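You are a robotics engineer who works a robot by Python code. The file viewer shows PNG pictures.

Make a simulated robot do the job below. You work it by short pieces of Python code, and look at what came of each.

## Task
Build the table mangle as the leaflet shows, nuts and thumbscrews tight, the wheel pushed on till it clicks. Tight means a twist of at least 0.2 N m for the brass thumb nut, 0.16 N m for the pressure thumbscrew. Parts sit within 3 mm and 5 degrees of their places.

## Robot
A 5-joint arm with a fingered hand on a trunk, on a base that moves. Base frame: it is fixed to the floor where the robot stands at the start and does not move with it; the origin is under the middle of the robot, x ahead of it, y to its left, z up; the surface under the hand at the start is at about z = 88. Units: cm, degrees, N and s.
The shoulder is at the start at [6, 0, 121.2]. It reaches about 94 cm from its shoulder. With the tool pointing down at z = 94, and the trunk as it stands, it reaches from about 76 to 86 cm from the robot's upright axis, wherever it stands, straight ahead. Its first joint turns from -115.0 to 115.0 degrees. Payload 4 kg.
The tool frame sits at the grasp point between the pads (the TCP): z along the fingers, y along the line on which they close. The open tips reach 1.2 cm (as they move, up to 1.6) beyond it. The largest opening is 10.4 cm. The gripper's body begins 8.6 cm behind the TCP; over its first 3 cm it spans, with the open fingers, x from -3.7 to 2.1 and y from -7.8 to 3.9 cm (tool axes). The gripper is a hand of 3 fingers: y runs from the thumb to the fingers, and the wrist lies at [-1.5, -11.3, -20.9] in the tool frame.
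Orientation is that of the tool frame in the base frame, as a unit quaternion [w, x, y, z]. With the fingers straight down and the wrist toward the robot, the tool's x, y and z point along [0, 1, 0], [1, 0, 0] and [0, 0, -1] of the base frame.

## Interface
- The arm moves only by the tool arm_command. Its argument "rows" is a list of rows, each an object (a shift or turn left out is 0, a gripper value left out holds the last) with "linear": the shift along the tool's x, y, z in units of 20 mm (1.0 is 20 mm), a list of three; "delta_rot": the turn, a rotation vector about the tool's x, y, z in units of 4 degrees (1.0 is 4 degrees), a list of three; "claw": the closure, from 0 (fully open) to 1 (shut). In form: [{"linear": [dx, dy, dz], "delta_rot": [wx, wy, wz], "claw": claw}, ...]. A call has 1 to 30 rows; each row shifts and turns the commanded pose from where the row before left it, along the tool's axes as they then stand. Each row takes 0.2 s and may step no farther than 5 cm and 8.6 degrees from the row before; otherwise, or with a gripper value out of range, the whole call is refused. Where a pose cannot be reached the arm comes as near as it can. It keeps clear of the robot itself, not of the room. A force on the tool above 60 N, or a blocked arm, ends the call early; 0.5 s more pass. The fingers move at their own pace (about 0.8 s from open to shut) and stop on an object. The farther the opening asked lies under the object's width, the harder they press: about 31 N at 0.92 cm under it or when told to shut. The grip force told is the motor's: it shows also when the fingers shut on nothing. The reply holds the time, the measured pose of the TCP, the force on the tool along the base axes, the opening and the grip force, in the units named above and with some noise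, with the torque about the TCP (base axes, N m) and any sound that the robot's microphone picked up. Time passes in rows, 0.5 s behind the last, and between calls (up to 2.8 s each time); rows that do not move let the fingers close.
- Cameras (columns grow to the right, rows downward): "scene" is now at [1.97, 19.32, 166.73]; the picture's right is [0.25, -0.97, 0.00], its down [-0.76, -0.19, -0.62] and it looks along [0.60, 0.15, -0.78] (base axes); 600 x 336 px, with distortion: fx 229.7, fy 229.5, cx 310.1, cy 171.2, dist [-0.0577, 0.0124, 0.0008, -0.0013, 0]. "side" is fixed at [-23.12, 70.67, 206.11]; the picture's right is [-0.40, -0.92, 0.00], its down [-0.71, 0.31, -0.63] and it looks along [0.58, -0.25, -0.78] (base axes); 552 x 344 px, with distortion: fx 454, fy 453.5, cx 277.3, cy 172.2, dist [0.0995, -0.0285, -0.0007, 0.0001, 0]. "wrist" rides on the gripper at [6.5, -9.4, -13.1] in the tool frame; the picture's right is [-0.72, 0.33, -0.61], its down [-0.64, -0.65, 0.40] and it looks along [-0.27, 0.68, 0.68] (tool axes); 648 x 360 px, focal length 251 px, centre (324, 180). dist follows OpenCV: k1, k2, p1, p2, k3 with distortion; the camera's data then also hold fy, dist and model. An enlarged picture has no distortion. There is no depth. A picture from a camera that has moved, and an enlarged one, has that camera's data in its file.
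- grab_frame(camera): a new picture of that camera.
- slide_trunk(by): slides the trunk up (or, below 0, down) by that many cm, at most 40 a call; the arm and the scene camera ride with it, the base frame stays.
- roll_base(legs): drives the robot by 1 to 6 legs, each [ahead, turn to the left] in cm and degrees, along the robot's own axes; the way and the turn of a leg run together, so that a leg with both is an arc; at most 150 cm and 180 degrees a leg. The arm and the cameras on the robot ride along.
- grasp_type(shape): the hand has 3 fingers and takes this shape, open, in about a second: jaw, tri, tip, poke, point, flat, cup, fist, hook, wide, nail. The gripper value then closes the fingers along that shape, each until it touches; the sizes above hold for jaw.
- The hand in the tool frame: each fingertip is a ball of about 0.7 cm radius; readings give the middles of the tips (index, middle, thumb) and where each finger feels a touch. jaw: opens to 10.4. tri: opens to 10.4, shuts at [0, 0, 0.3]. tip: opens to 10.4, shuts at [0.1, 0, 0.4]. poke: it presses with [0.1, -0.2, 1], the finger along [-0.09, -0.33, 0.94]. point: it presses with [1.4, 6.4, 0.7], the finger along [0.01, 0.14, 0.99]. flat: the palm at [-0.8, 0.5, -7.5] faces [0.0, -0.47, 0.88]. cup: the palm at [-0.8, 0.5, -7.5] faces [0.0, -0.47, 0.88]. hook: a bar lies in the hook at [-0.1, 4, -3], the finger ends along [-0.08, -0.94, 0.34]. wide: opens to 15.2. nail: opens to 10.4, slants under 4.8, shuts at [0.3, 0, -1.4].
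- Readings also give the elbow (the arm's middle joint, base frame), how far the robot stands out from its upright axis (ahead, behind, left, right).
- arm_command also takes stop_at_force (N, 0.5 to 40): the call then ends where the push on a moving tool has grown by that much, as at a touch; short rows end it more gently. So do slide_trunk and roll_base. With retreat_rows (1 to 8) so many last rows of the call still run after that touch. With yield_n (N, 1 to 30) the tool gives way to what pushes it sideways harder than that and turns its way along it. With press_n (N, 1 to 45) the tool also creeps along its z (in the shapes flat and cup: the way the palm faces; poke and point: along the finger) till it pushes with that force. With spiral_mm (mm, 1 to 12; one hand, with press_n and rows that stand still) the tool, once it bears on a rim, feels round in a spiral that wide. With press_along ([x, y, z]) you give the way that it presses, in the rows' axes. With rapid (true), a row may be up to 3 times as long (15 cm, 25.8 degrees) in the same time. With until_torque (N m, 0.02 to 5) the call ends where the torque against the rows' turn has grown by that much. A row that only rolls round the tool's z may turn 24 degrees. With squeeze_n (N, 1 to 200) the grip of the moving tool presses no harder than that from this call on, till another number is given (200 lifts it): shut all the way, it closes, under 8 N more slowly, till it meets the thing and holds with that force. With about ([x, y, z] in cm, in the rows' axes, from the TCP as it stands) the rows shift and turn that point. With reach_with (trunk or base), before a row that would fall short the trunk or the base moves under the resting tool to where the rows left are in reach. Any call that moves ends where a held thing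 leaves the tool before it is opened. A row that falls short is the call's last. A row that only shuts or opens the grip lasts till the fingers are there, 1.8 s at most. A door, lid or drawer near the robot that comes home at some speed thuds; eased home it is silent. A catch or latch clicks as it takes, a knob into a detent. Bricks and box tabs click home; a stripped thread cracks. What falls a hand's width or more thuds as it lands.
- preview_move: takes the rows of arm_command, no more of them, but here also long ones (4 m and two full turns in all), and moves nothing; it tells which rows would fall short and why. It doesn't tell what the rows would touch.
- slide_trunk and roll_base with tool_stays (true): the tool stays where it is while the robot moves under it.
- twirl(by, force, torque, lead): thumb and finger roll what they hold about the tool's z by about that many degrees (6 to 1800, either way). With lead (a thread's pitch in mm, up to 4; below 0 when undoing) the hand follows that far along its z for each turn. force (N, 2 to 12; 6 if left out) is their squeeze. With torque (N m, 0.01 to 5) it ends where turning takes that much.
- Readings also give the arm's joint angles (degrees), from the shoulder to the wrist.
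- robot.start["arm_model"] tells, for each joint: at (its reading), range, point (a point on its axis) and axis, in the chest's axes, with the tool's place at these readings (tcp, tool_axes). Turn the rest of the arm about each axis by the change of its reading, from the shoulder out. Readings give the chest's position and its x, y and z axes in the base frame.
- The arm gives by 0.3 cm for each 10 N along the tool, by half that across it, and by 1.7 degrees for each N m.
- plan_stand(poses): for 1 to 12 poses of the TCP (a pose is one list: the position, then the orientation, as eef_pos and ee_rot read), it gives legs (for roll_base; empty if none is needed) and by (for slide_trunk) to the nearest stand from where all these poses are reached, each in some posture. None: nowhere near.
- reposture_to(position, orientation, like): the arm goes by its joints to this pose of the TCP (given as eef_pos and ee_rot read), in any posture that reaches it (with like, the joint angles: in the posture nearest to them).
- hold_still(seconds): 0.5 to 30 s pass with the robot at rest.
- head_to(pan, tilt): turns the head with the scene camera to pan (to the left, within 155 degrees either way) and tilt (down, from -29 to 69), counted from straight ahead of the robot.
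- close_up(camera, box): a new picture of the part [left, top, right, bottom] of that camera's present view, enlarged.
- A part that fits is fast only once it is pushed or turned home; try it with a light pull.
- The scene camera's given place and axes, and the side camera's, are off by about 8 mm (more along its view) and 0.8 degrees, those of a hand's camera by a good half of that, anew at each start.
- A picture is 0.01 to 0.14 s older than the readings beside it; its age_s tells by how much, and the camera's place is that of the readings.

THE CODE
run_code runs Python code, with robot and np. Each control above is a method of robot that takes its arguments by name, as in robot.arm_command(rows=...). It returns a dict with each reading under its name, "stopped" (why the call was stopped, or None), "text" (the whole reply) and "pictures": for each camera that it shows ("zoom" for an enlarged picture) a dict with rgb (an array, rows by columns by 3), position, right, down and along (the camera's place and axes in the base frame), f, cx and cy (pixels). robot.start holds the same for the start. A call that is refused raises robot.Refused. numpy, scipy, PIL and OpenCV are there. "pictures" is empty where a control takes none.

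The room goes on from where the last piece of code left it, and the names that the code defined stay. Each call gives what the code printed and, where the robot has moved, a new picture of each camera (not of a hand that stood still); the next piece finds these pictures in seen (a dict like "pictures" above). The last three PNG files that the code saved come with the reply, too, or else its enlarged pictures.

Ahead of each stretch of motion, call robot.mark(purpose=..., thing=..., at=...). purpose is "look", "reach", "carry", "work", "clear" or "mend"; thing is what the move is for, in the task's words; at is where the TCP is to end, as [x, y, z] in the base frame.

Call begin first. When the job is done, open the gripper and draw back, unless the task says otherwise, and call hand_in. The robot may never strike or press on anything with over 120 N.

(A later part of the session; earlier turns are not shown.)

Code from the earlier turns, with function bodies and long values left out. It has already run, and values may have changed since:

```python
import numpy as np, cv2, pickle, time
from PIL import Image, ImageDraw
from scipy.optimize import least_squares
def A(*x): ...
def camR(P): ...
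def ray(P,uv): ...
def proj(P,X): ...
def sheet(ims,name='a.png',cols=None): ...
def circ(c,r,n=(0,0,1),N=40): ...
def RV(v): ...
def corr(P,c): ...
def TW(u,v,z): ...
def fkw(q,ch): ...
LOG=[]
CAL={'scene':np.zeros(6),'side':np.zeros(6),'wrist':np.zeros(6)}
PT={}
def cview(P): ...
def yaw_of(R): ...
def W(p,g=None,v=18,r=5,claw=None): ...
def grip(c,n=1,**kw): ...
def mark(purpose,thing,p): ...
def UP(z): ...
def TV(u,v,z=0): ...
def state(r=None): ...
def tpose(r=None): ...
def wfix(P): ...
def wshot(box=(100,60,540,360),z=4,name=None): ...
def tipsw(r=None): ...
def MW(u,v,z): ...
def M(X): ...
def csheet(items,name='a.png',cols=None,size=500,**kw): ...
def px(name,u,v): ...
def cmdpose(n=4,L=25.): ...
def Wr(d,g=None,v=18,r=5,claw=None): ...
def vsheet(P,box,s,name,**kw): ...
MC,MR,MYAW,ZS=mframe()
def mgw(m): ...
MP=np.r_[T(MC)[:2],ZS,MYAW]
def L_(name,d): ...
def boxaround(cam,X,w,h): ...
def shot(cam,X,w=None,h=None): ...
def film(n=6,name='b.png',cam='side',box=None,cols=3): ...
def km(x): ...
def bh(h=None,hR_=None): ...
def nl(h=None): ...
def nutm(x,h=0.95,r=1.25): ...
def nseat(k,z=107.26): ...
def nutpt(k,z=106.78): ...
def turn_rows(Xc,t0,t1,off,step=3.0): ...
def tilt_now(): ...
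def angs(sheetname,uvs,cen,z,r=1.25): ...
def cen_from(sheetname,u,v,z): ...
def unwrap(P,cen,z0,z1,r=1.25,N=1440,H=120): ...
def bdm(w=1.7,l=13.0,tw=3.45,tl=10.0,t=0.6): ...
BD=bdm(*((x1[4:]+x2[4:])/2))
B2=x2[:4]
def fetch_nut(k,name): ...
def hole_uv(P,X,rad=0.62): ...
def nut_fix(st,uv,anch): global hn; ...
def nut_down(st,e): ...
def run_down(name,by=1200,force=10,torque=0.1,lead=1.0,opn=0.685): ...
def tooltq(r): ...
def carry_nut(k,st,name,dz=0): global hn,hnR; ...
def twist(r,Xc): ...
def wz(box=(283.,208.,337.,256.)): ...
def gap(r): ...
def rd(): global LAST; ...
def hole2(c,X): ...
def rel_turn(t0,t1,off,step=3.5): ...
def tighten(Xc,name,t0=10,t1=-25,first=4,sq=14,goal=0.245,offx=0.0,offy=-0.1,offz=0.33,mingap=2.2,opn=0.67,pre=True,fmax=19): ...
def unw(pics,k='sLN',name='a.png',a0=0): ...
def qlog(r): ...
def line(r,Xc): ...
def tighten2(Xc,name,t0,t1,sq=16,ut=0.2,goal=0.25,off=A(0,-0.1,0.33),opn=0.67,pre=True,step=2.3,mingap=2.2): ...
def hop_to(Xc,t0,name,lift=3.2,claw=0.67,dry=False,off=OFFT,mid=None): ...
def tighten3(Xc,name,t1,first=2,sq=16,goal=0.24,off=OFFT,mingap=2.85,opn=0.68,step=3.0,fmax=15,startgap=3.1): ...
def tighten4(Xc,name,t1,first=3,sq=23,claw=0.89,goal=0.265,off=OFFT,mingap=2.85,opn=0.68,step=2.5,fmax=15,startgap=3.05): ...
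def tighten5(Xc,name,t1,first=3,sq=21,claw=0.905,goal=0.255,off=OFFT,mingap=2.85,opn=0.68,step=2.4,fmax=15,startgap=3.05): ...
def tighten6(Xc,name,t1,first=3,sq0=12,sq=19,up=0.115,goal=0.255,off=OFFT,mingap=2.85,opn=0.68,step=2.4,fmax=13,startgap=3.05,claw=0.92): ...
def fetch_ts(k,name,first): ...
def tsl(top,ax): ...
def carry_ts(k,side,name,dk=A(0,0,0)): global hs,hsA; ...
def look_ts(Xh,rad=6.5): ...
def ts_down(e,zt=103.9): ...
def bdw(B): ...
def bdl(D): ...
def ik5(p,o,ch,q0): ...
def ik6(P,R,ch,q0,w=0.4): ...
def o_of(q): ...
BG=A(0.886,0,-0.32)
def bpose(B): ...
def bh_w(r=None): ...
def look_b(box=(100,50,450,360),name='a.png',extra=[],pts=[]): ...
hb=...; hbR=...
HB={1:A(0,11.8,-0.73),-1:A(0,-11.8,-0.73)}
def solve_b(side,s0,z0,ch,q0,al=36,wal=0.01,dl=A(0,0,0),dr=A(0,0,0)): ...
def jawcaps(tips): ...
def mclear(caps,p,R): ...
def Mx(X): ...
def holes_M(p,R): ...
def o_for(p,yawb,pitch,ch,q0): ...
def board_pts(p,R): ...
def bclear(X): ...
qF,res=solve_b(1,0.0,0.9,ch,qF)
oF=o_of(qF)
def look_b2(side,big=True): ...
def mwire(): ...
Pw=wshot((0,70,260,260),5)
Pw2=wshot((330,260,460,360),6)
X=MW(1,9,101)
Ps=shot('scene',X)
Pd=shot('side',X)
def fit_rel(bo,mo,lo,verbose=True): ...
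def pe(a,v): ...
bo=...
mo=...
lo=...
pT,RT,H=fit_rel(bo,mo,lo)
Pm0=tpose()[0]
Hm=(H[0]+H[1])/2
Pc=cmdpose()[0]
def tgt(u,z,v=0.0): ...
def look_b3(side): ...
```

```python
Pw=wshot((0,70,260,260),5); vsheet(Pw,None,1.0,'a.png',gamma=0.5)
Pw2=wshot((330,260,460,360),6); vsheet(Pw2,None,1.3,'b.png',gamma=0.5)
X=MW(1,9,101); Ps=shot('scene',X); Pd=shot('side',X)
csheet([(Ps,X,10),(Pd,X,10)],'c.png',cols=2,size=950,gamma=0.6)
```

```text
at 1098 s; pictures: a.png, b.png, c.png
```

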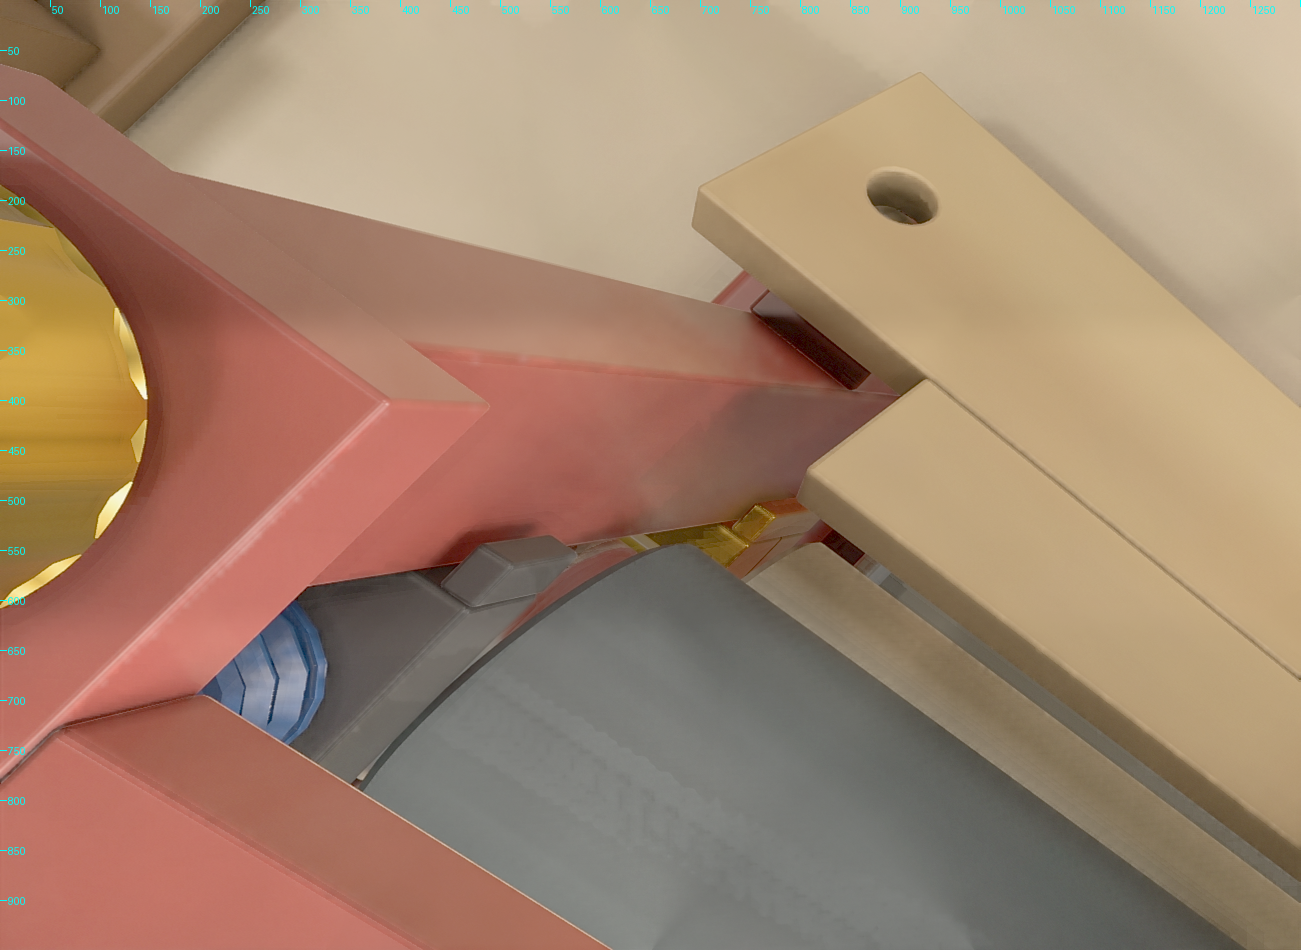

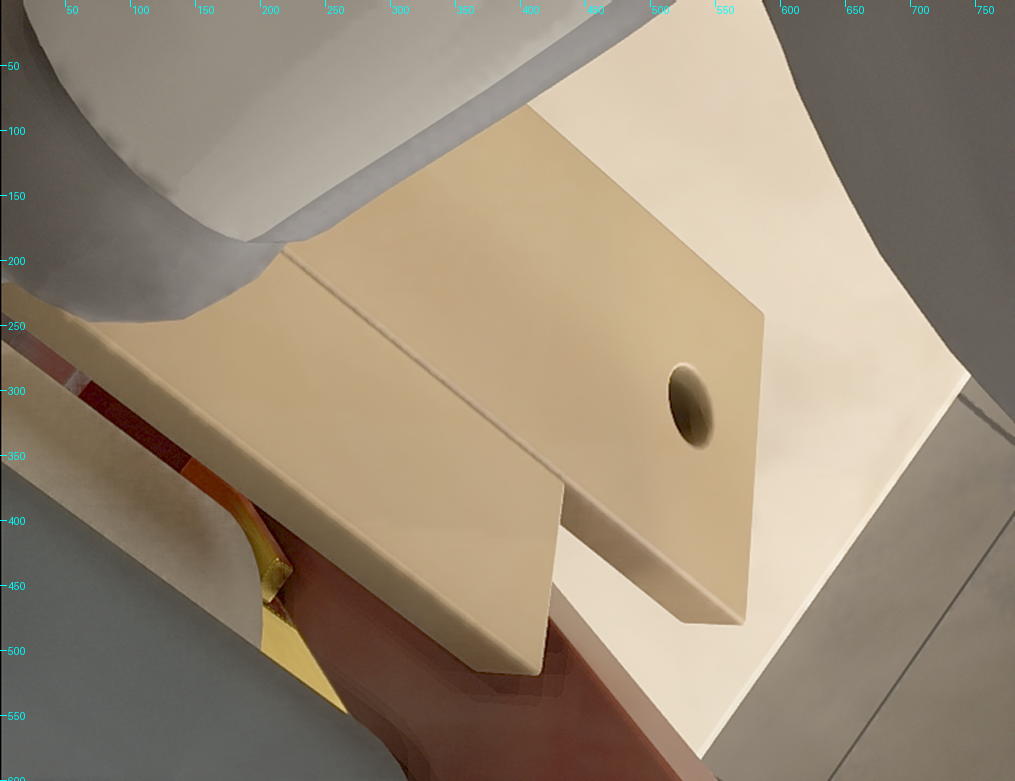

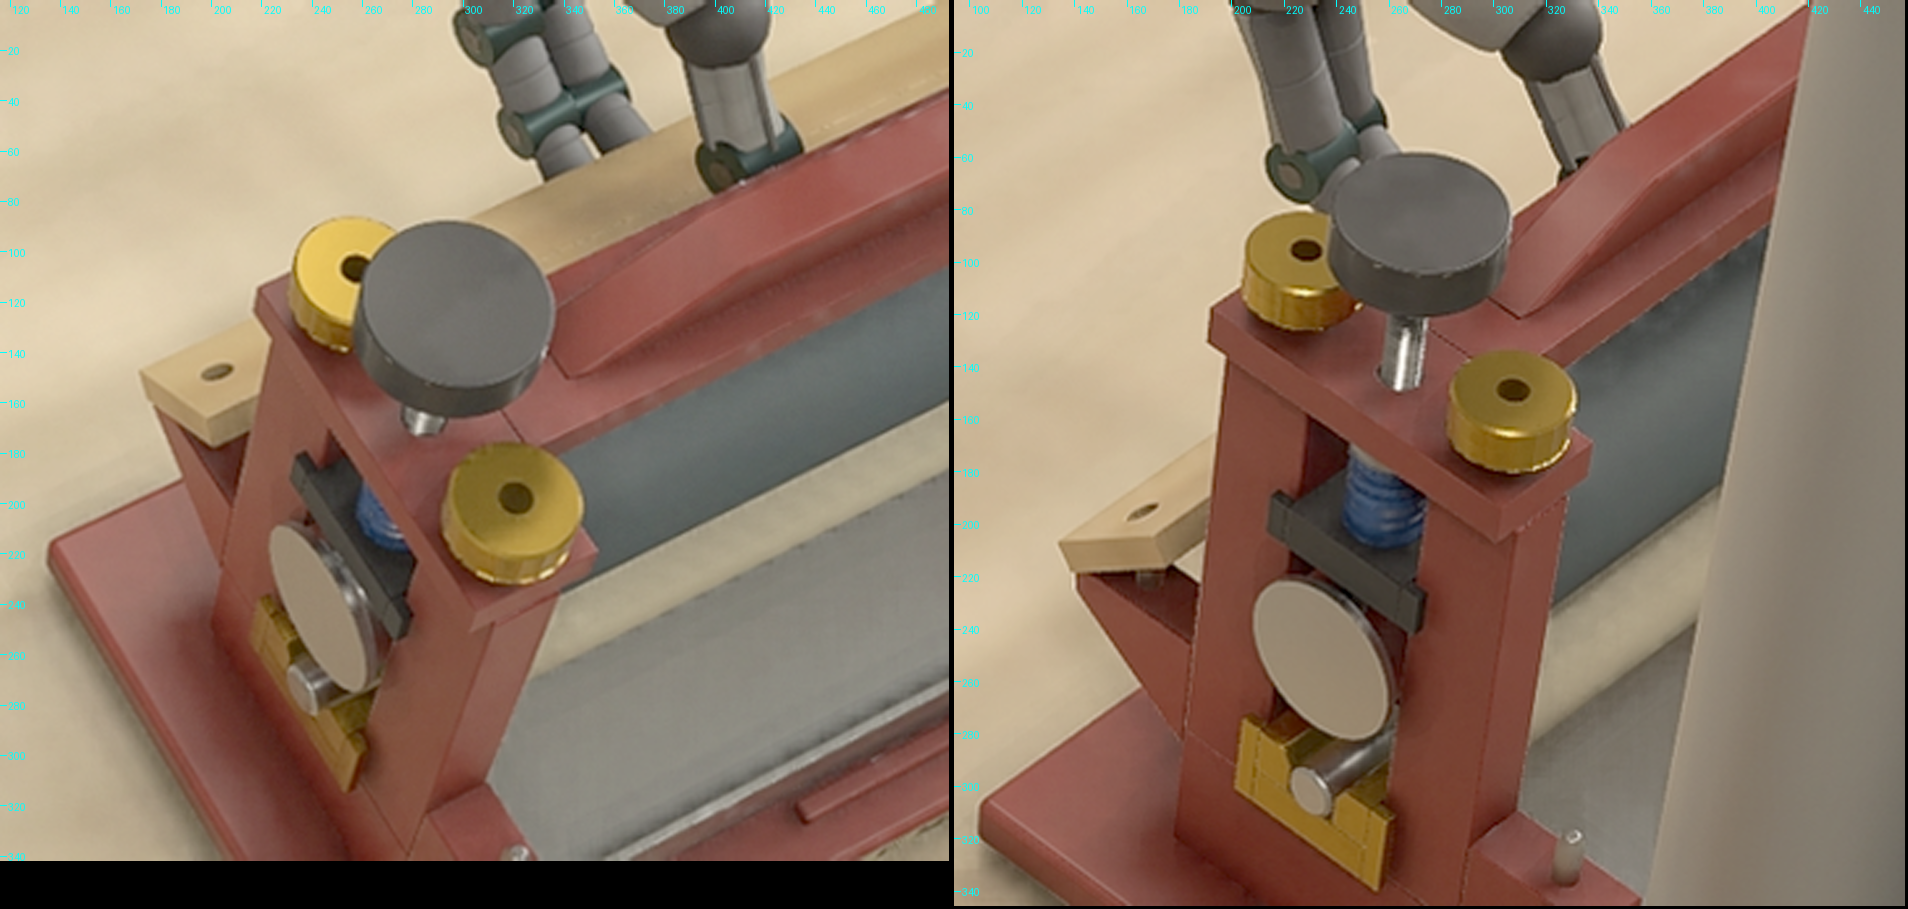

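```python
bo=L_('a.png',{'hm':(902,196),'km':(920,72),'fm':(700,187),'fbm':(692,227),'rm':(927,379),'tm':(808,468),'tbm':(797,496)})+L_('b.png',{'hp':(690,405),'kp':(764,315),'fp':(745,623),'fbp':(683,622),'rp':(564,482),'tp':(540,674),'tbp':(474,670)})
bo+=L_('c.png',{'hm':[(217,372),(1142,512)],'km':[(139,373),(1058,542)],'kbm':[(148,402),(1071,572)],'fbm':[(213,446),(1165,568)],'fm':(1153,536)})
mo=L_('a.png',{'bLFl':(751,309),'bLFr':(851,389)})+L_('c.png',{'ntLF':[(355,269),(1306,250)],'ntLN':[(515,497),(1514,390)],'dLN':[(1574,836),(518,854)]})
lo=[('a.png',pe(1,12.57),175,171),('a.png',pe(1,12.57),712,302),('a.png',pe(1,11.03),412,343),('a.png',pe(1,11.03),848,388),('b.png',pe(1,-11.03),549,618),('b.png',pe(1,-11.03),682,778),('b.png',pe(1,-12.57),553,583),('b.png',pe(1,-12.57),699,757)]
pT,RT,H=fit_rel(bo,mo,lo)
print(film(5,name='c.png',cam='side',box=boxaround('side',MW(0,11.8,100),46,29),cols=3))
```

```text
x [ 0.13  0.05  0.06  0.07 -0.26  0.06] 
cams [ 0.04 -0.17 -0.02  0.03  0.04  0.13 -0.03 -0.1   0.09  0.06 -0.03  0.01 -0.04 -0.01  0.03  0.   -0.01 -0.  ] 
res [-0.1  0.5  0.1  0.  -0.8  0.4 -0.5 -0.5  1.1 -1.3  0.3 -0.3  0.1  0.2 -0.2  0.7  0.1 -0.1 -0.4  1.2  0.1  0.5 -0.1 -1.2 -0.5 -0.6  1.1 -0.7 -0.1
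  1.1  0.4  0.5  0.1 -0.5  0.3 -0.  -0.4 -1.2  0.4 -0.2  0.3  0.8  0.6 -0.6  0.   0.3 -0.6 -0.1  0.5  0.7  0.7  0.1 -0.1  0.4 -0.3  0.3 -1.   0.3
 -1.2 -0.7 -0.3 -0.7 -0.1 -1.1  0.2  1.   0.5 -0.9  0.6 -0.3]
holes true [ 6.01 11.75 96.56] [  6.04 -11.85  96.58] alpha 38.2
[127, 42, 0, 0]
at 1102 s; pictures: c.png
```

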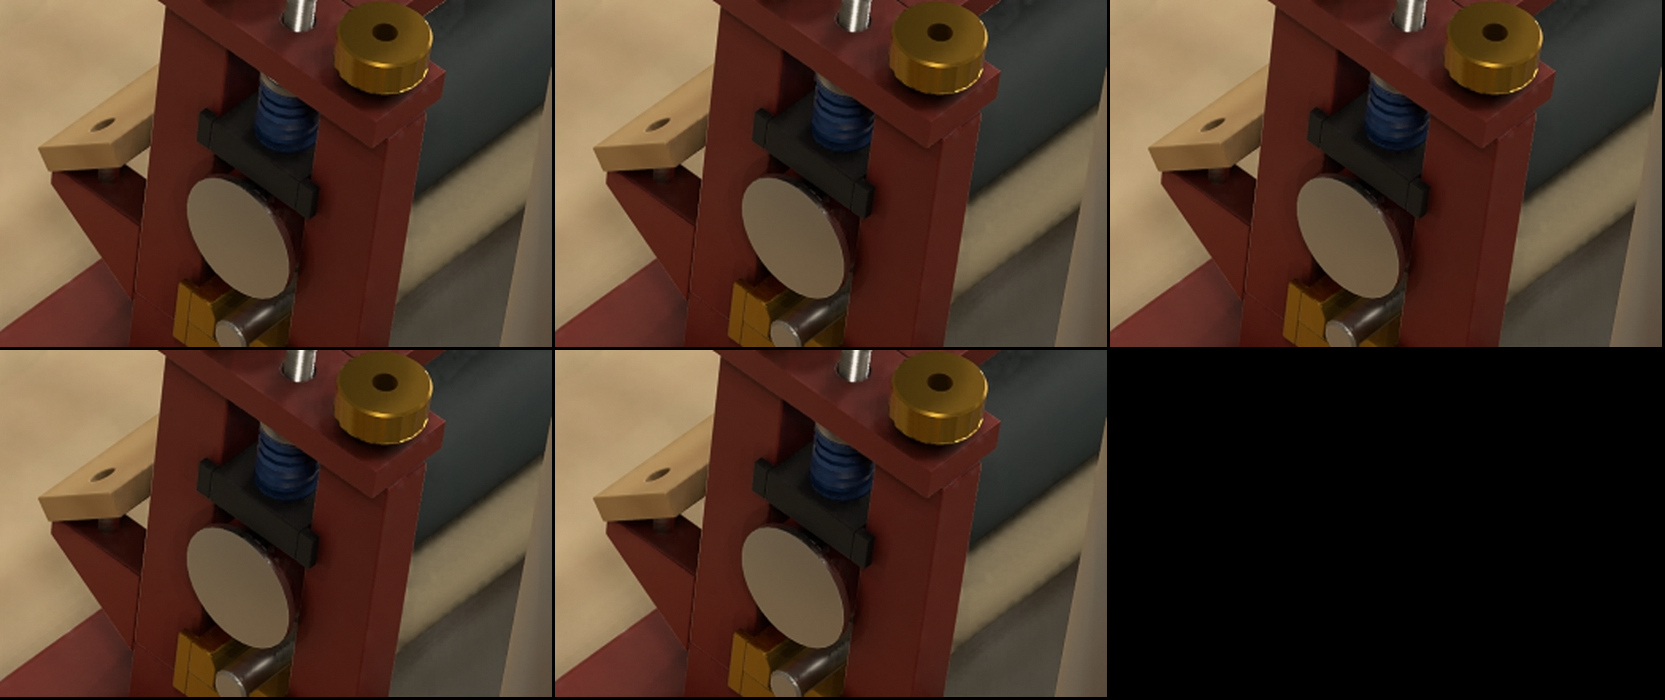

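```python
mark('carry','board (far)',tpose()[0])
r=grip(0.43,2); print(r['fingertips'],[l for l in r['text'].split('\n') if 'sound' in l.lower() or 'thud' in l or 'click' in l])
def bseat(side): 
    p=MW(side*6.0,0,96.2); R=MR@RV([0,0,180 if side>0 else 0]); return {k:p+R@v for k,v in BD.items()}
def look_seat(side,wrist=True):
    G=mgw(MP); sd='F' if side>0 else 'N'; D=bseat(side)
    L=bdl(D)+[circ(D[k],0.39) for k in('hp','hm')]; pts=[G[k] for k in G if k[0]=='d' and k[2]==sd]
    it=[]; c0=robot.grab_frame(camera='wrist')['pictures']['wrist']; c0['cam']='wrist'; c0['r']=LOG[-1]; wfix(c0)
    for s in 'LR':
        X=G['d'+s+sd]-UP(0.5); c=np.clip(proj(cview(c0),X),[55,55],[590,305])
        it+=[(wshot((c[0]-55,c[1]-55,c[0]+55,c[1]+55),6),X,3.6),(shot('scene',X),X,4),(shot('side',X),X,4)]
    ok=[]
    for P_,X,rad in it:
        uv=proj(cview(P_),X); h,w=P_['rgb'].shape[:2]
        if 0<uv[0]<w and 0<uv[1]<h: ok.append((P_,X,rad))
    csheet(ok,'b.png',cols=3,size=600,gamma=0.7,lines=L,pts=pts)
look_seat(1)
```

```text
t=1103.5 tcp=[ 71.64 -24.06  97.52] F=[0.65, 0.15, 0.49] T=[-0.01, 0.03, -0.02] w=6.08 g=0.1 q=[-61.4  61.7  55.8  64.4 -28.7] stop=None
   | stops so far: 1, the hardest at 90 N
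[[0.54, 3.64, 0.37], [-1.23, 3.64, 0.45], [-0.03, -3.78, 0.29]] []
at 1105 s; pictures: scene, wrist, side, b.png
```

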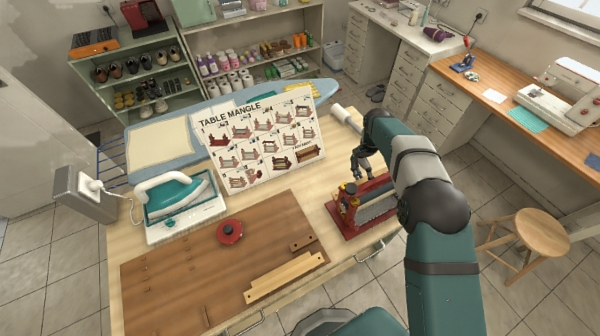

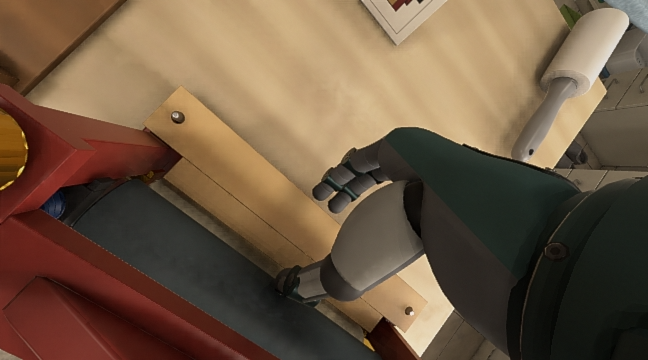

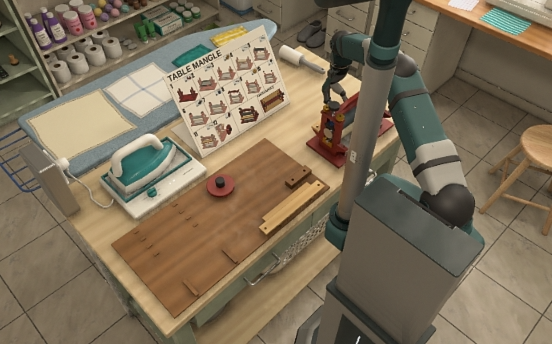

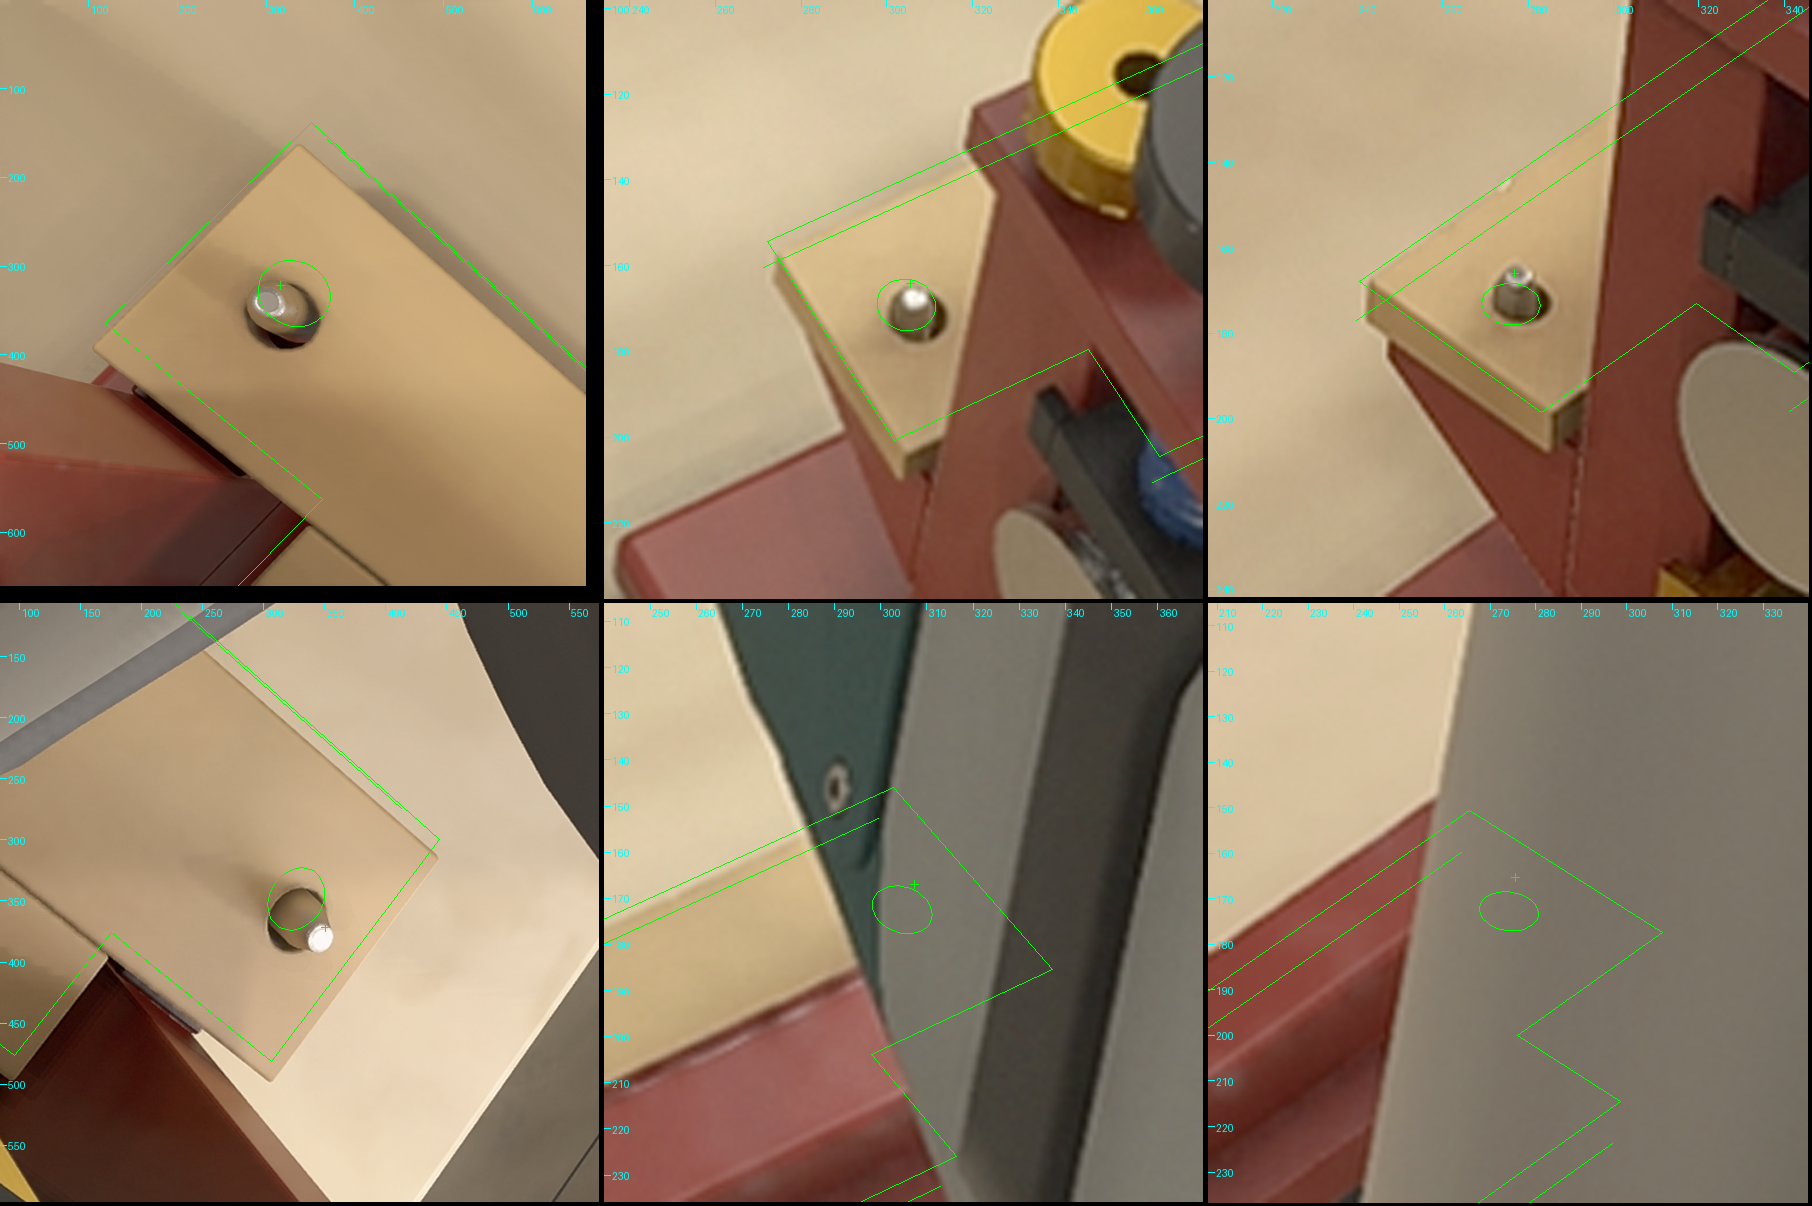

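```python
ch=state()[3]; tips=A(LAST['fingertips']); caps=jawcaps(tips); TH=A(0,-3.8,0.3)
caps['body']=(A(-0.8,-5.9,-9.6),A(-0.8,-6.5,-13),2.2); caps['cam']=(A(6.5,-9.4,-13.1),A(6.5,-9.4,-14.5),2.0)
def pose_pt(X,off,o,ch,q0):
    p=A(X); q=A(q0)
    for i in range(4): q,e=ik5(p,o,ch,q); R=fkw(q,ch)[1]; p=A(X)-R@off
    q,e=ik5(p,o,ch,q); return p,fkw(q,ch)[1],q,e
for v in (10.3,-10.3):
    for pit in (182,175,168,160):
        for q5 in (-28,-10,10):
            p,R,q,e=pose_pt(MW(6.0,v,97.0),TH,(pit,q5),ch,qF)
            if e>0.05: print(v,pit,q5,'out'); continue
            cl=mclear(caps,p,R); cl.pop('t3'); k=min(cl,key=lambda k:cl[k][1])
            print(v,pit,q5,q.round(0),'yaw',round(yaw_of(R)),k,cl[k],'idx',M(p+R@tips[0]).round(1),'mid',M(p+R@tips[1]).round(1))
ps0=robot.close_up(camera='side',box=[float(b) for b in boxaround('side',MW(6,11.8,96.2),24,15)])['pictures']['zoom']
```

```text
10.3 182 -28 [-72.  62.  60.  60. -28.] yaw 11 t2 ('post1', 1.9) idx [11.5 12.  92.3] mid [11.8 10.3 92.2]
10.3 182 -10 [-70.  62.  59.  61. -10.] yaw -10 t2 ('post1', 1.98) idx [11.8 10.  92.3] mid [11.4  8.2 92.2]
10.3 182 10 [-68.  61.  61.  59.  10.] yaw -33 t2 ('post1', 1.99) idx [11.2  7.8 92.3] mid [10.2  6.3 92.2]
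10.3 175 -28 [-72.  56.  70.  49. -28.] yaw 9 t2 ('post1', 1.64) idx [12.  11.9 92.9] mid [12.3 10.1 92.9]
10.3 175 -10 [-70.  57.  69.  49. -10.] yaw -10 t2 ('post1', 1.72) idx [12.3  9.8 93. ] mid [12.   8.1 92.9]
10.3 175 10 [-68.  56.  71.  48.  10.] yaw -32 t2 ('post1', 1.74) idx [11.7  7.6 93. ] mid [10.7  6.1 92.9]
10.3 168 -28 [-72.  51.  79.  38. -28.] yaw 7 t2 ('post1', 1.38) idx [12.5 11.8 93.6] mid [12.8 10.  93.7]
10.3 168 -10 [-70.  52.  78.  38. -10.] yaw -11 t2 ('post1', 1.45) idx [12.7  9.7 93.8] mid [12.4  7.9 93.7]
10.3 168 10 [-68.  51.  80.  37.  10.] yaw -31 t2 ('post1', 1.47) idx [12.1  7.4 93.8] mid [11.1  5.9 93.7]
10.3 160 -28 [-72.  47.  88.  26. -28.] yaw 6 body ('top1', 0.86) idx [12.9 11.6 94.4] mid [13.2  9.9 94.6]
10.3 160 -10 [-70.  47.  87.  26. -10.] yaw -12 body ('top1', 0.66) idx [13.   9.5 94.7] mid [12.7  7.8 94.7]
10.3 160 10 [-68.  47.  88.  25.  10.] yaw -31 body ('top1', 0.45) idx [12.4  7.3 94.8] mid [11.5  5.8 94.6]
-10.3 182 -28 out
-10.3 182 -10 out
-10.3 182 10 out
-10.3 175 -28 out
-10.3 175 -10 out
-10.3 175 10 out
-10.3 168 -28 [-55.  72.  39.  57. -28.] yaw -11 t2 ('post-1', 1.6) idx [ 12.6 -10.9  93.6] mid [ 12.4 -12.6  93.7]
-10.3 168 -10 [-53.  72.  37.  58. -10.] yaw -28 t2 ('post-1', 1.48) idx [ 12.2 -12.9  93.8] mid [ 11.4 -14.5  93.7]
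-10.3 168 10 [-51.  71.  41.  56.  10.] yaw -48 body ('top-1', 0.45) idx [ 11.  -14.8  93.8] mid [  9.6 -16.   93.7]
-10.3 160 -28 [-55.  63.  56.  41. -28.] yaw -12 body ('top-1', 1.18) idx [ 13.  -11.1  94.4] mid [ 12.7 -12.8  94.6]
-10.3 160 -10 [-53.  63.  55.  42. -10.] yaw -29 body ('top-1', 0.5) idx [ 12.5 -13.1  94.7] mid [ 11.7 -14.7  94.7]
-10.3 160 10 [-51.  62.  57.  40.  10.] yaw -47 body ('top-1', -0.65) idx [ 11.3 -15.1  94.8] mid [ 10.  -16.2  94.6]
at 1105 s; pictures: 3212_zoom.png
```

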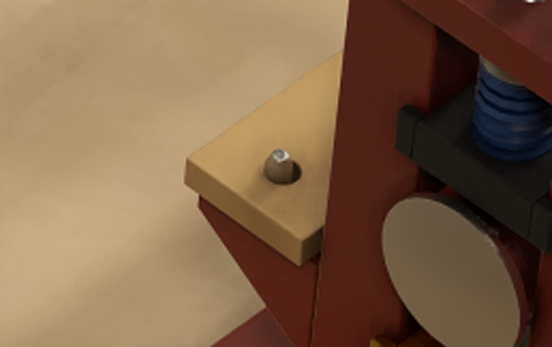

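```python
def pp_(u,v,z,o): return pose_pt(MW(u,v,z),TH,o,ch,qF)[0]
oR=A(167,-34); oL=A(170,-18)
mark('work','board (far)',pp_(6.1,-10.3,97.0,oR))
go5([W(pp_(5.0,-1.5,99.5,A(179,-29)),A(179,-29),v=8,r=1.5),W(pp_(6.1,-10.3,98.6,oR),oR,v=14,r=0.8),W(pp_(6.1,-10.3,97.5,oR),oR,v=4)])
go5([Wr(UP(-1.6),v=1.5)],stop_at_force=12); print('thumb',M(tipsw()[2]),LAST['fingertips'])
go5([Wr(UP(1.8),v=6,r=0.8),W(pp_(6.1,10.3,98.6,oL),oL,v=18,r=0.8),W(pp_(6.1,10.3,97.5,oL),oL,v=4)])
go5([Wr(UP(-1.6),v=1.5)],stop_at_force=12); print('thumb',M(tipsw()[2]),LAST['fingertips'])
ps1=robot.close_up(camera='side',box=[float(b) for b in boxaround('side',MW(6,11.8,96.2),24,15)])['pictures']['zoom']
sheet([Image.fromarray(np.asarray(p['rgb'])).resize((920,578),Image.BICUBIC) for p in(ps0,ps1)],'a.png')
```

```text
t=1106.6 tcp=[ 75.17 -35.    96.08] F=[-0.3, 0.0, -0.1] T=[0.01, -0.01, 0.04] w=6.04 g=0.0 q=[-55.1  69.6  42.1  55.3 -34.2] stop=None
   | stops so far: 1, the hardest at 90 N
   err [-0.04 -0.19 -0.03] yaw -4.77 g [0.126 0.438 0.89 ]
t=1108.4 tcp=[ 75.14 -35.14  95.59] F=[0.4, 1.1, 5.2] T=[-0.06, 0.19, -0.04] w=6.1 g=0.1 q=[-55.   70.4  41.4  55.3 -34.3] stop=stopped in row 6: the force on the tool changed by as much as was asked; the commanded pose now lies on the row's line, as far along as the tool got
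   | touch: [-, -, [0.2, -3.79, 0.88]]
   | stops so far: 1, the hardest at 90 N
   | stopped in row 6: the force on the tool changed by as much as was asked; the commanded pose now lies on the row's line, as far along as the tool got
   err [-0.07 -0.3   1.06] yaw -4.78 g [0.126 0.439 0.889]
thumb [  6.07 -10.67  96.99] [[0.54, 3.64, 0.37], [-1.23, 3.64, 0.45], [-0.03, -3.78, 0.29]]
t=1112.2 tcp=[ 75.5  -14.35  96.04] F=[0.4, -0.3, -0.3] T=[0.02, -0.04, 0.02] w=5.97 g=0.0 q=[-70.7  52.8  75.1  42.1 -18.4] stop=None
   | stops so far: 1, the hardest at 90 N
   err [-0.07 -0.25  0.03] yaw -2.62 g [0.055 0.461 0.886]
t=1113.9 tcp=[ 75.59 -14.28  95.35] F=[0.0, 0.3, 4.9] T=[-0.06, 0.19, 0.0] w=6.14 g=0.1 q=[-70.8  53.9  74.3  42.2 -18.3] stop=stopped in row 6: the force on the tool changed by as much as was asked; the commanded pose now lies on the row's line, as far along as the tool got
   | touch: [-, -, [0.25, -4.38, 1.1]]
   | stops so far: 1, the hardest at 90 N
   | stopped in row 6: the force on the tool changed by as much as was asked; the commanded pose now lies on the row's line, as far along as the tool got
   err [ 0.03 -0.19  0.96] yaw -2.57 g [0.053 0.467 0.883]
thumb [ 6.08 10.11 96.95] [[0.54, 3.64, 0.37], [-1.23, 3.64, 0.45], [-0.01, -3.9, 0.25]]
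at 1115 s; pictures: scene, wrist, side, a.png
```

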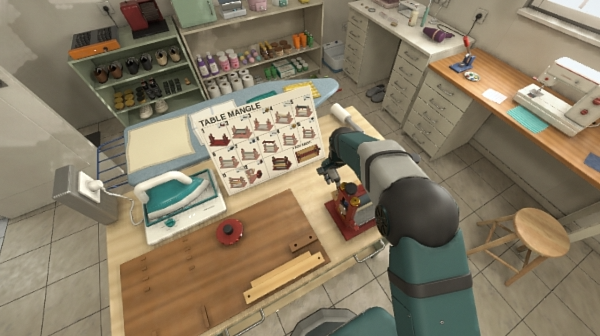

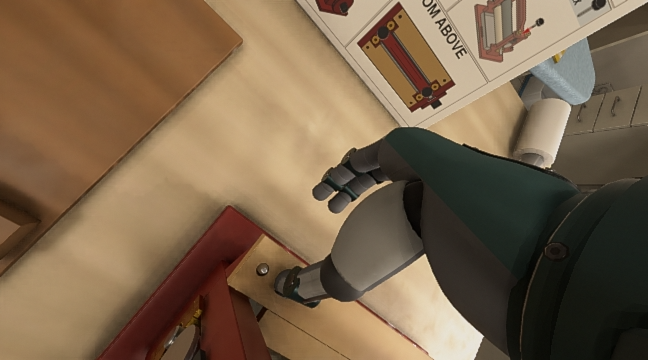

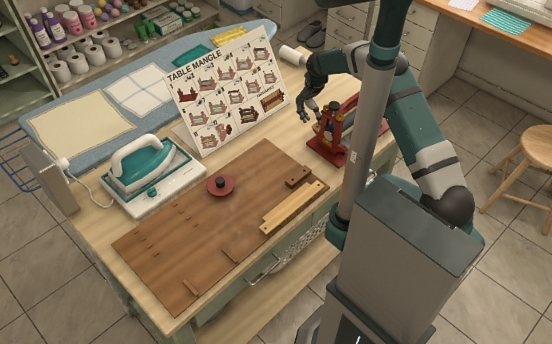

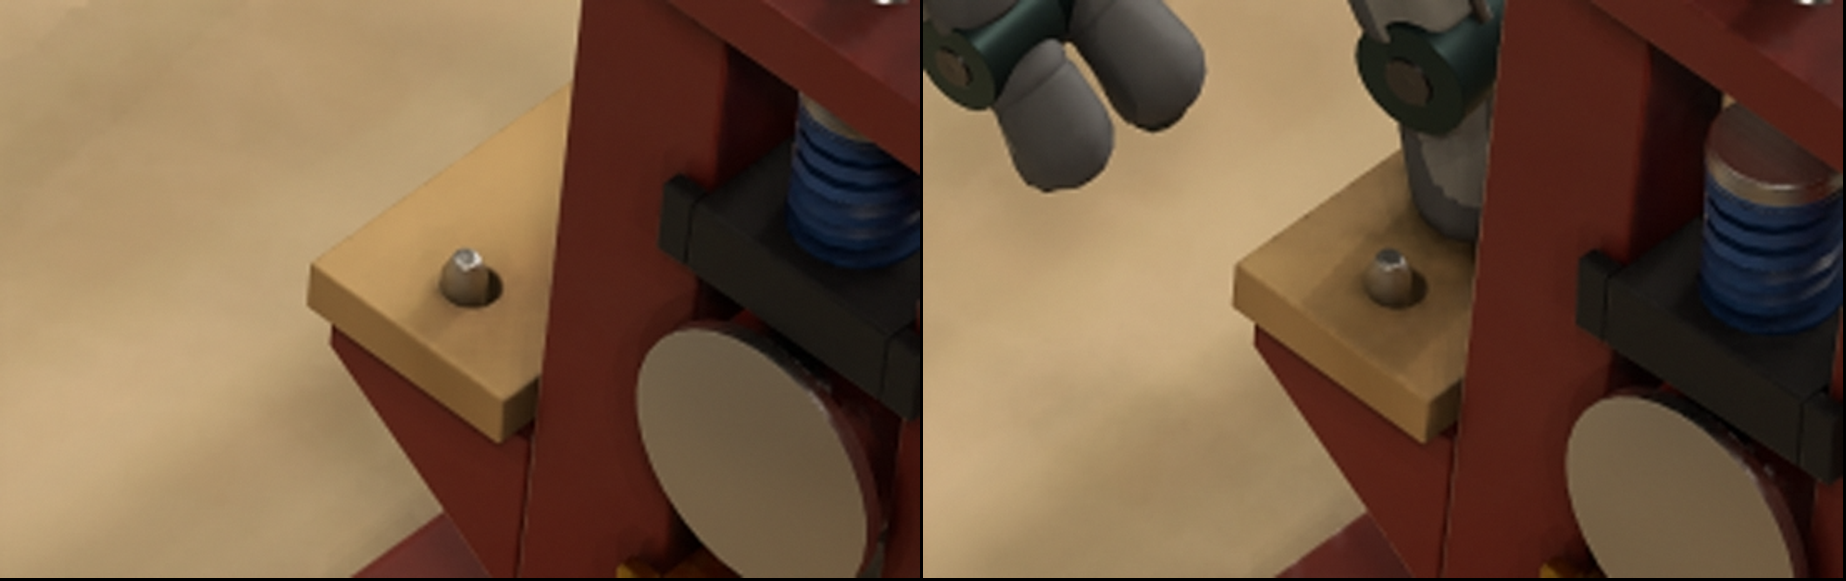

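```python
bxs=[float(b) for b in boxaround('side',MW(0,9,99),60,37.4)]
print(film(6,name='a.png',cam='side',box=bxs,cols=3))
bxc=[float(b) for b in boxaround('scene',MW(0,6,99),90,50.4)]
print(film(4,name='b.png',cam='scene',box=bxc,cols=2))
```

```text
[550, 14126, 5264, 4052, 4501]
[942, 2644, 878]
at 1120 s; pictures: a.png, b.png
```

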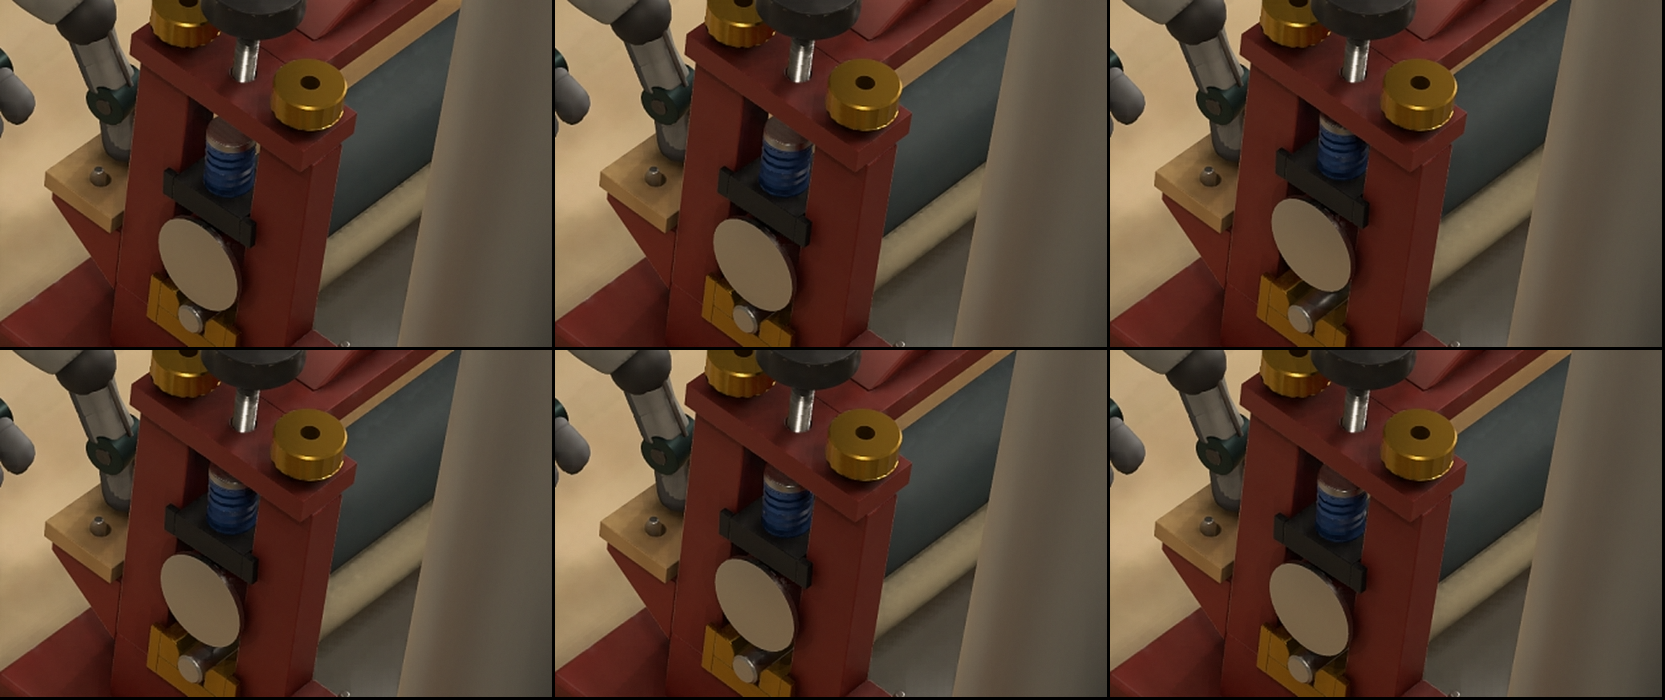

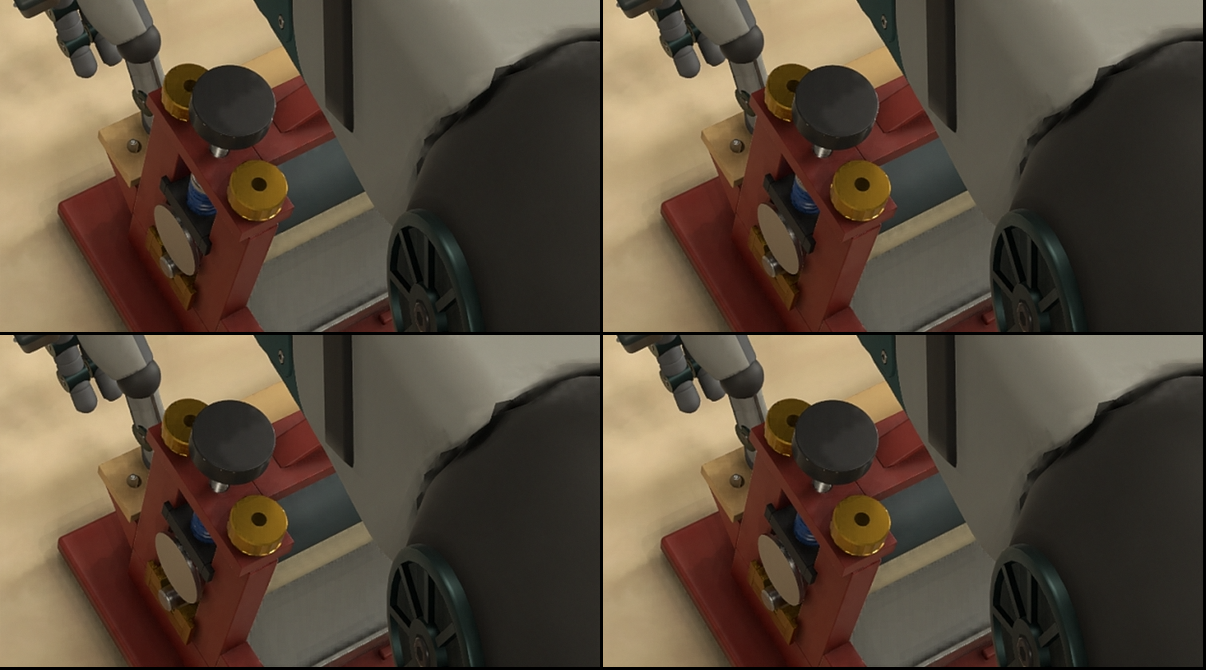

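```python
pb2,Rb2=bpose(B2); Xg2=pb2+Rb2@BG
mark('clear','board (far)',TW(70,2,108))
go5([Wr(UP(2.5)+TV(0.6,0),v=10,r=1.5),W(TW(76.5,-3,104),A(165,-8),v=20,r=4),W(TW(68,5,104),A(150,0),v=20)])
print(film(6,name='a.png',cam='side',box=bxs,cols=3))
bxc=[float(b) for b in boxaround('scene',MW(0,0,99),120,67.2)]
print(film(4,name='b.png',cam='scene',box=bxc,cols=2))
```

```text
t=1124.2 tcp=[ 67.95   5.02 103.95] F=[-0.5, 0.3, 0.3] T=[0.02, -0.03, -0.02] w=6.07 g=0.0 q=[-88.1  20.7 121.    8.3   0.1] stop=None
   | stops so far: 1, the hardest at 90 N
   err [-0.05  0.02 -0.05] yaw -1.8 g [-0.001  0.122  0.993]
[0, 0, 0, 0, 0]
[0, 0, 0]
at 1124 s; pictures: scene, wrist, side, a.png, b.png
```

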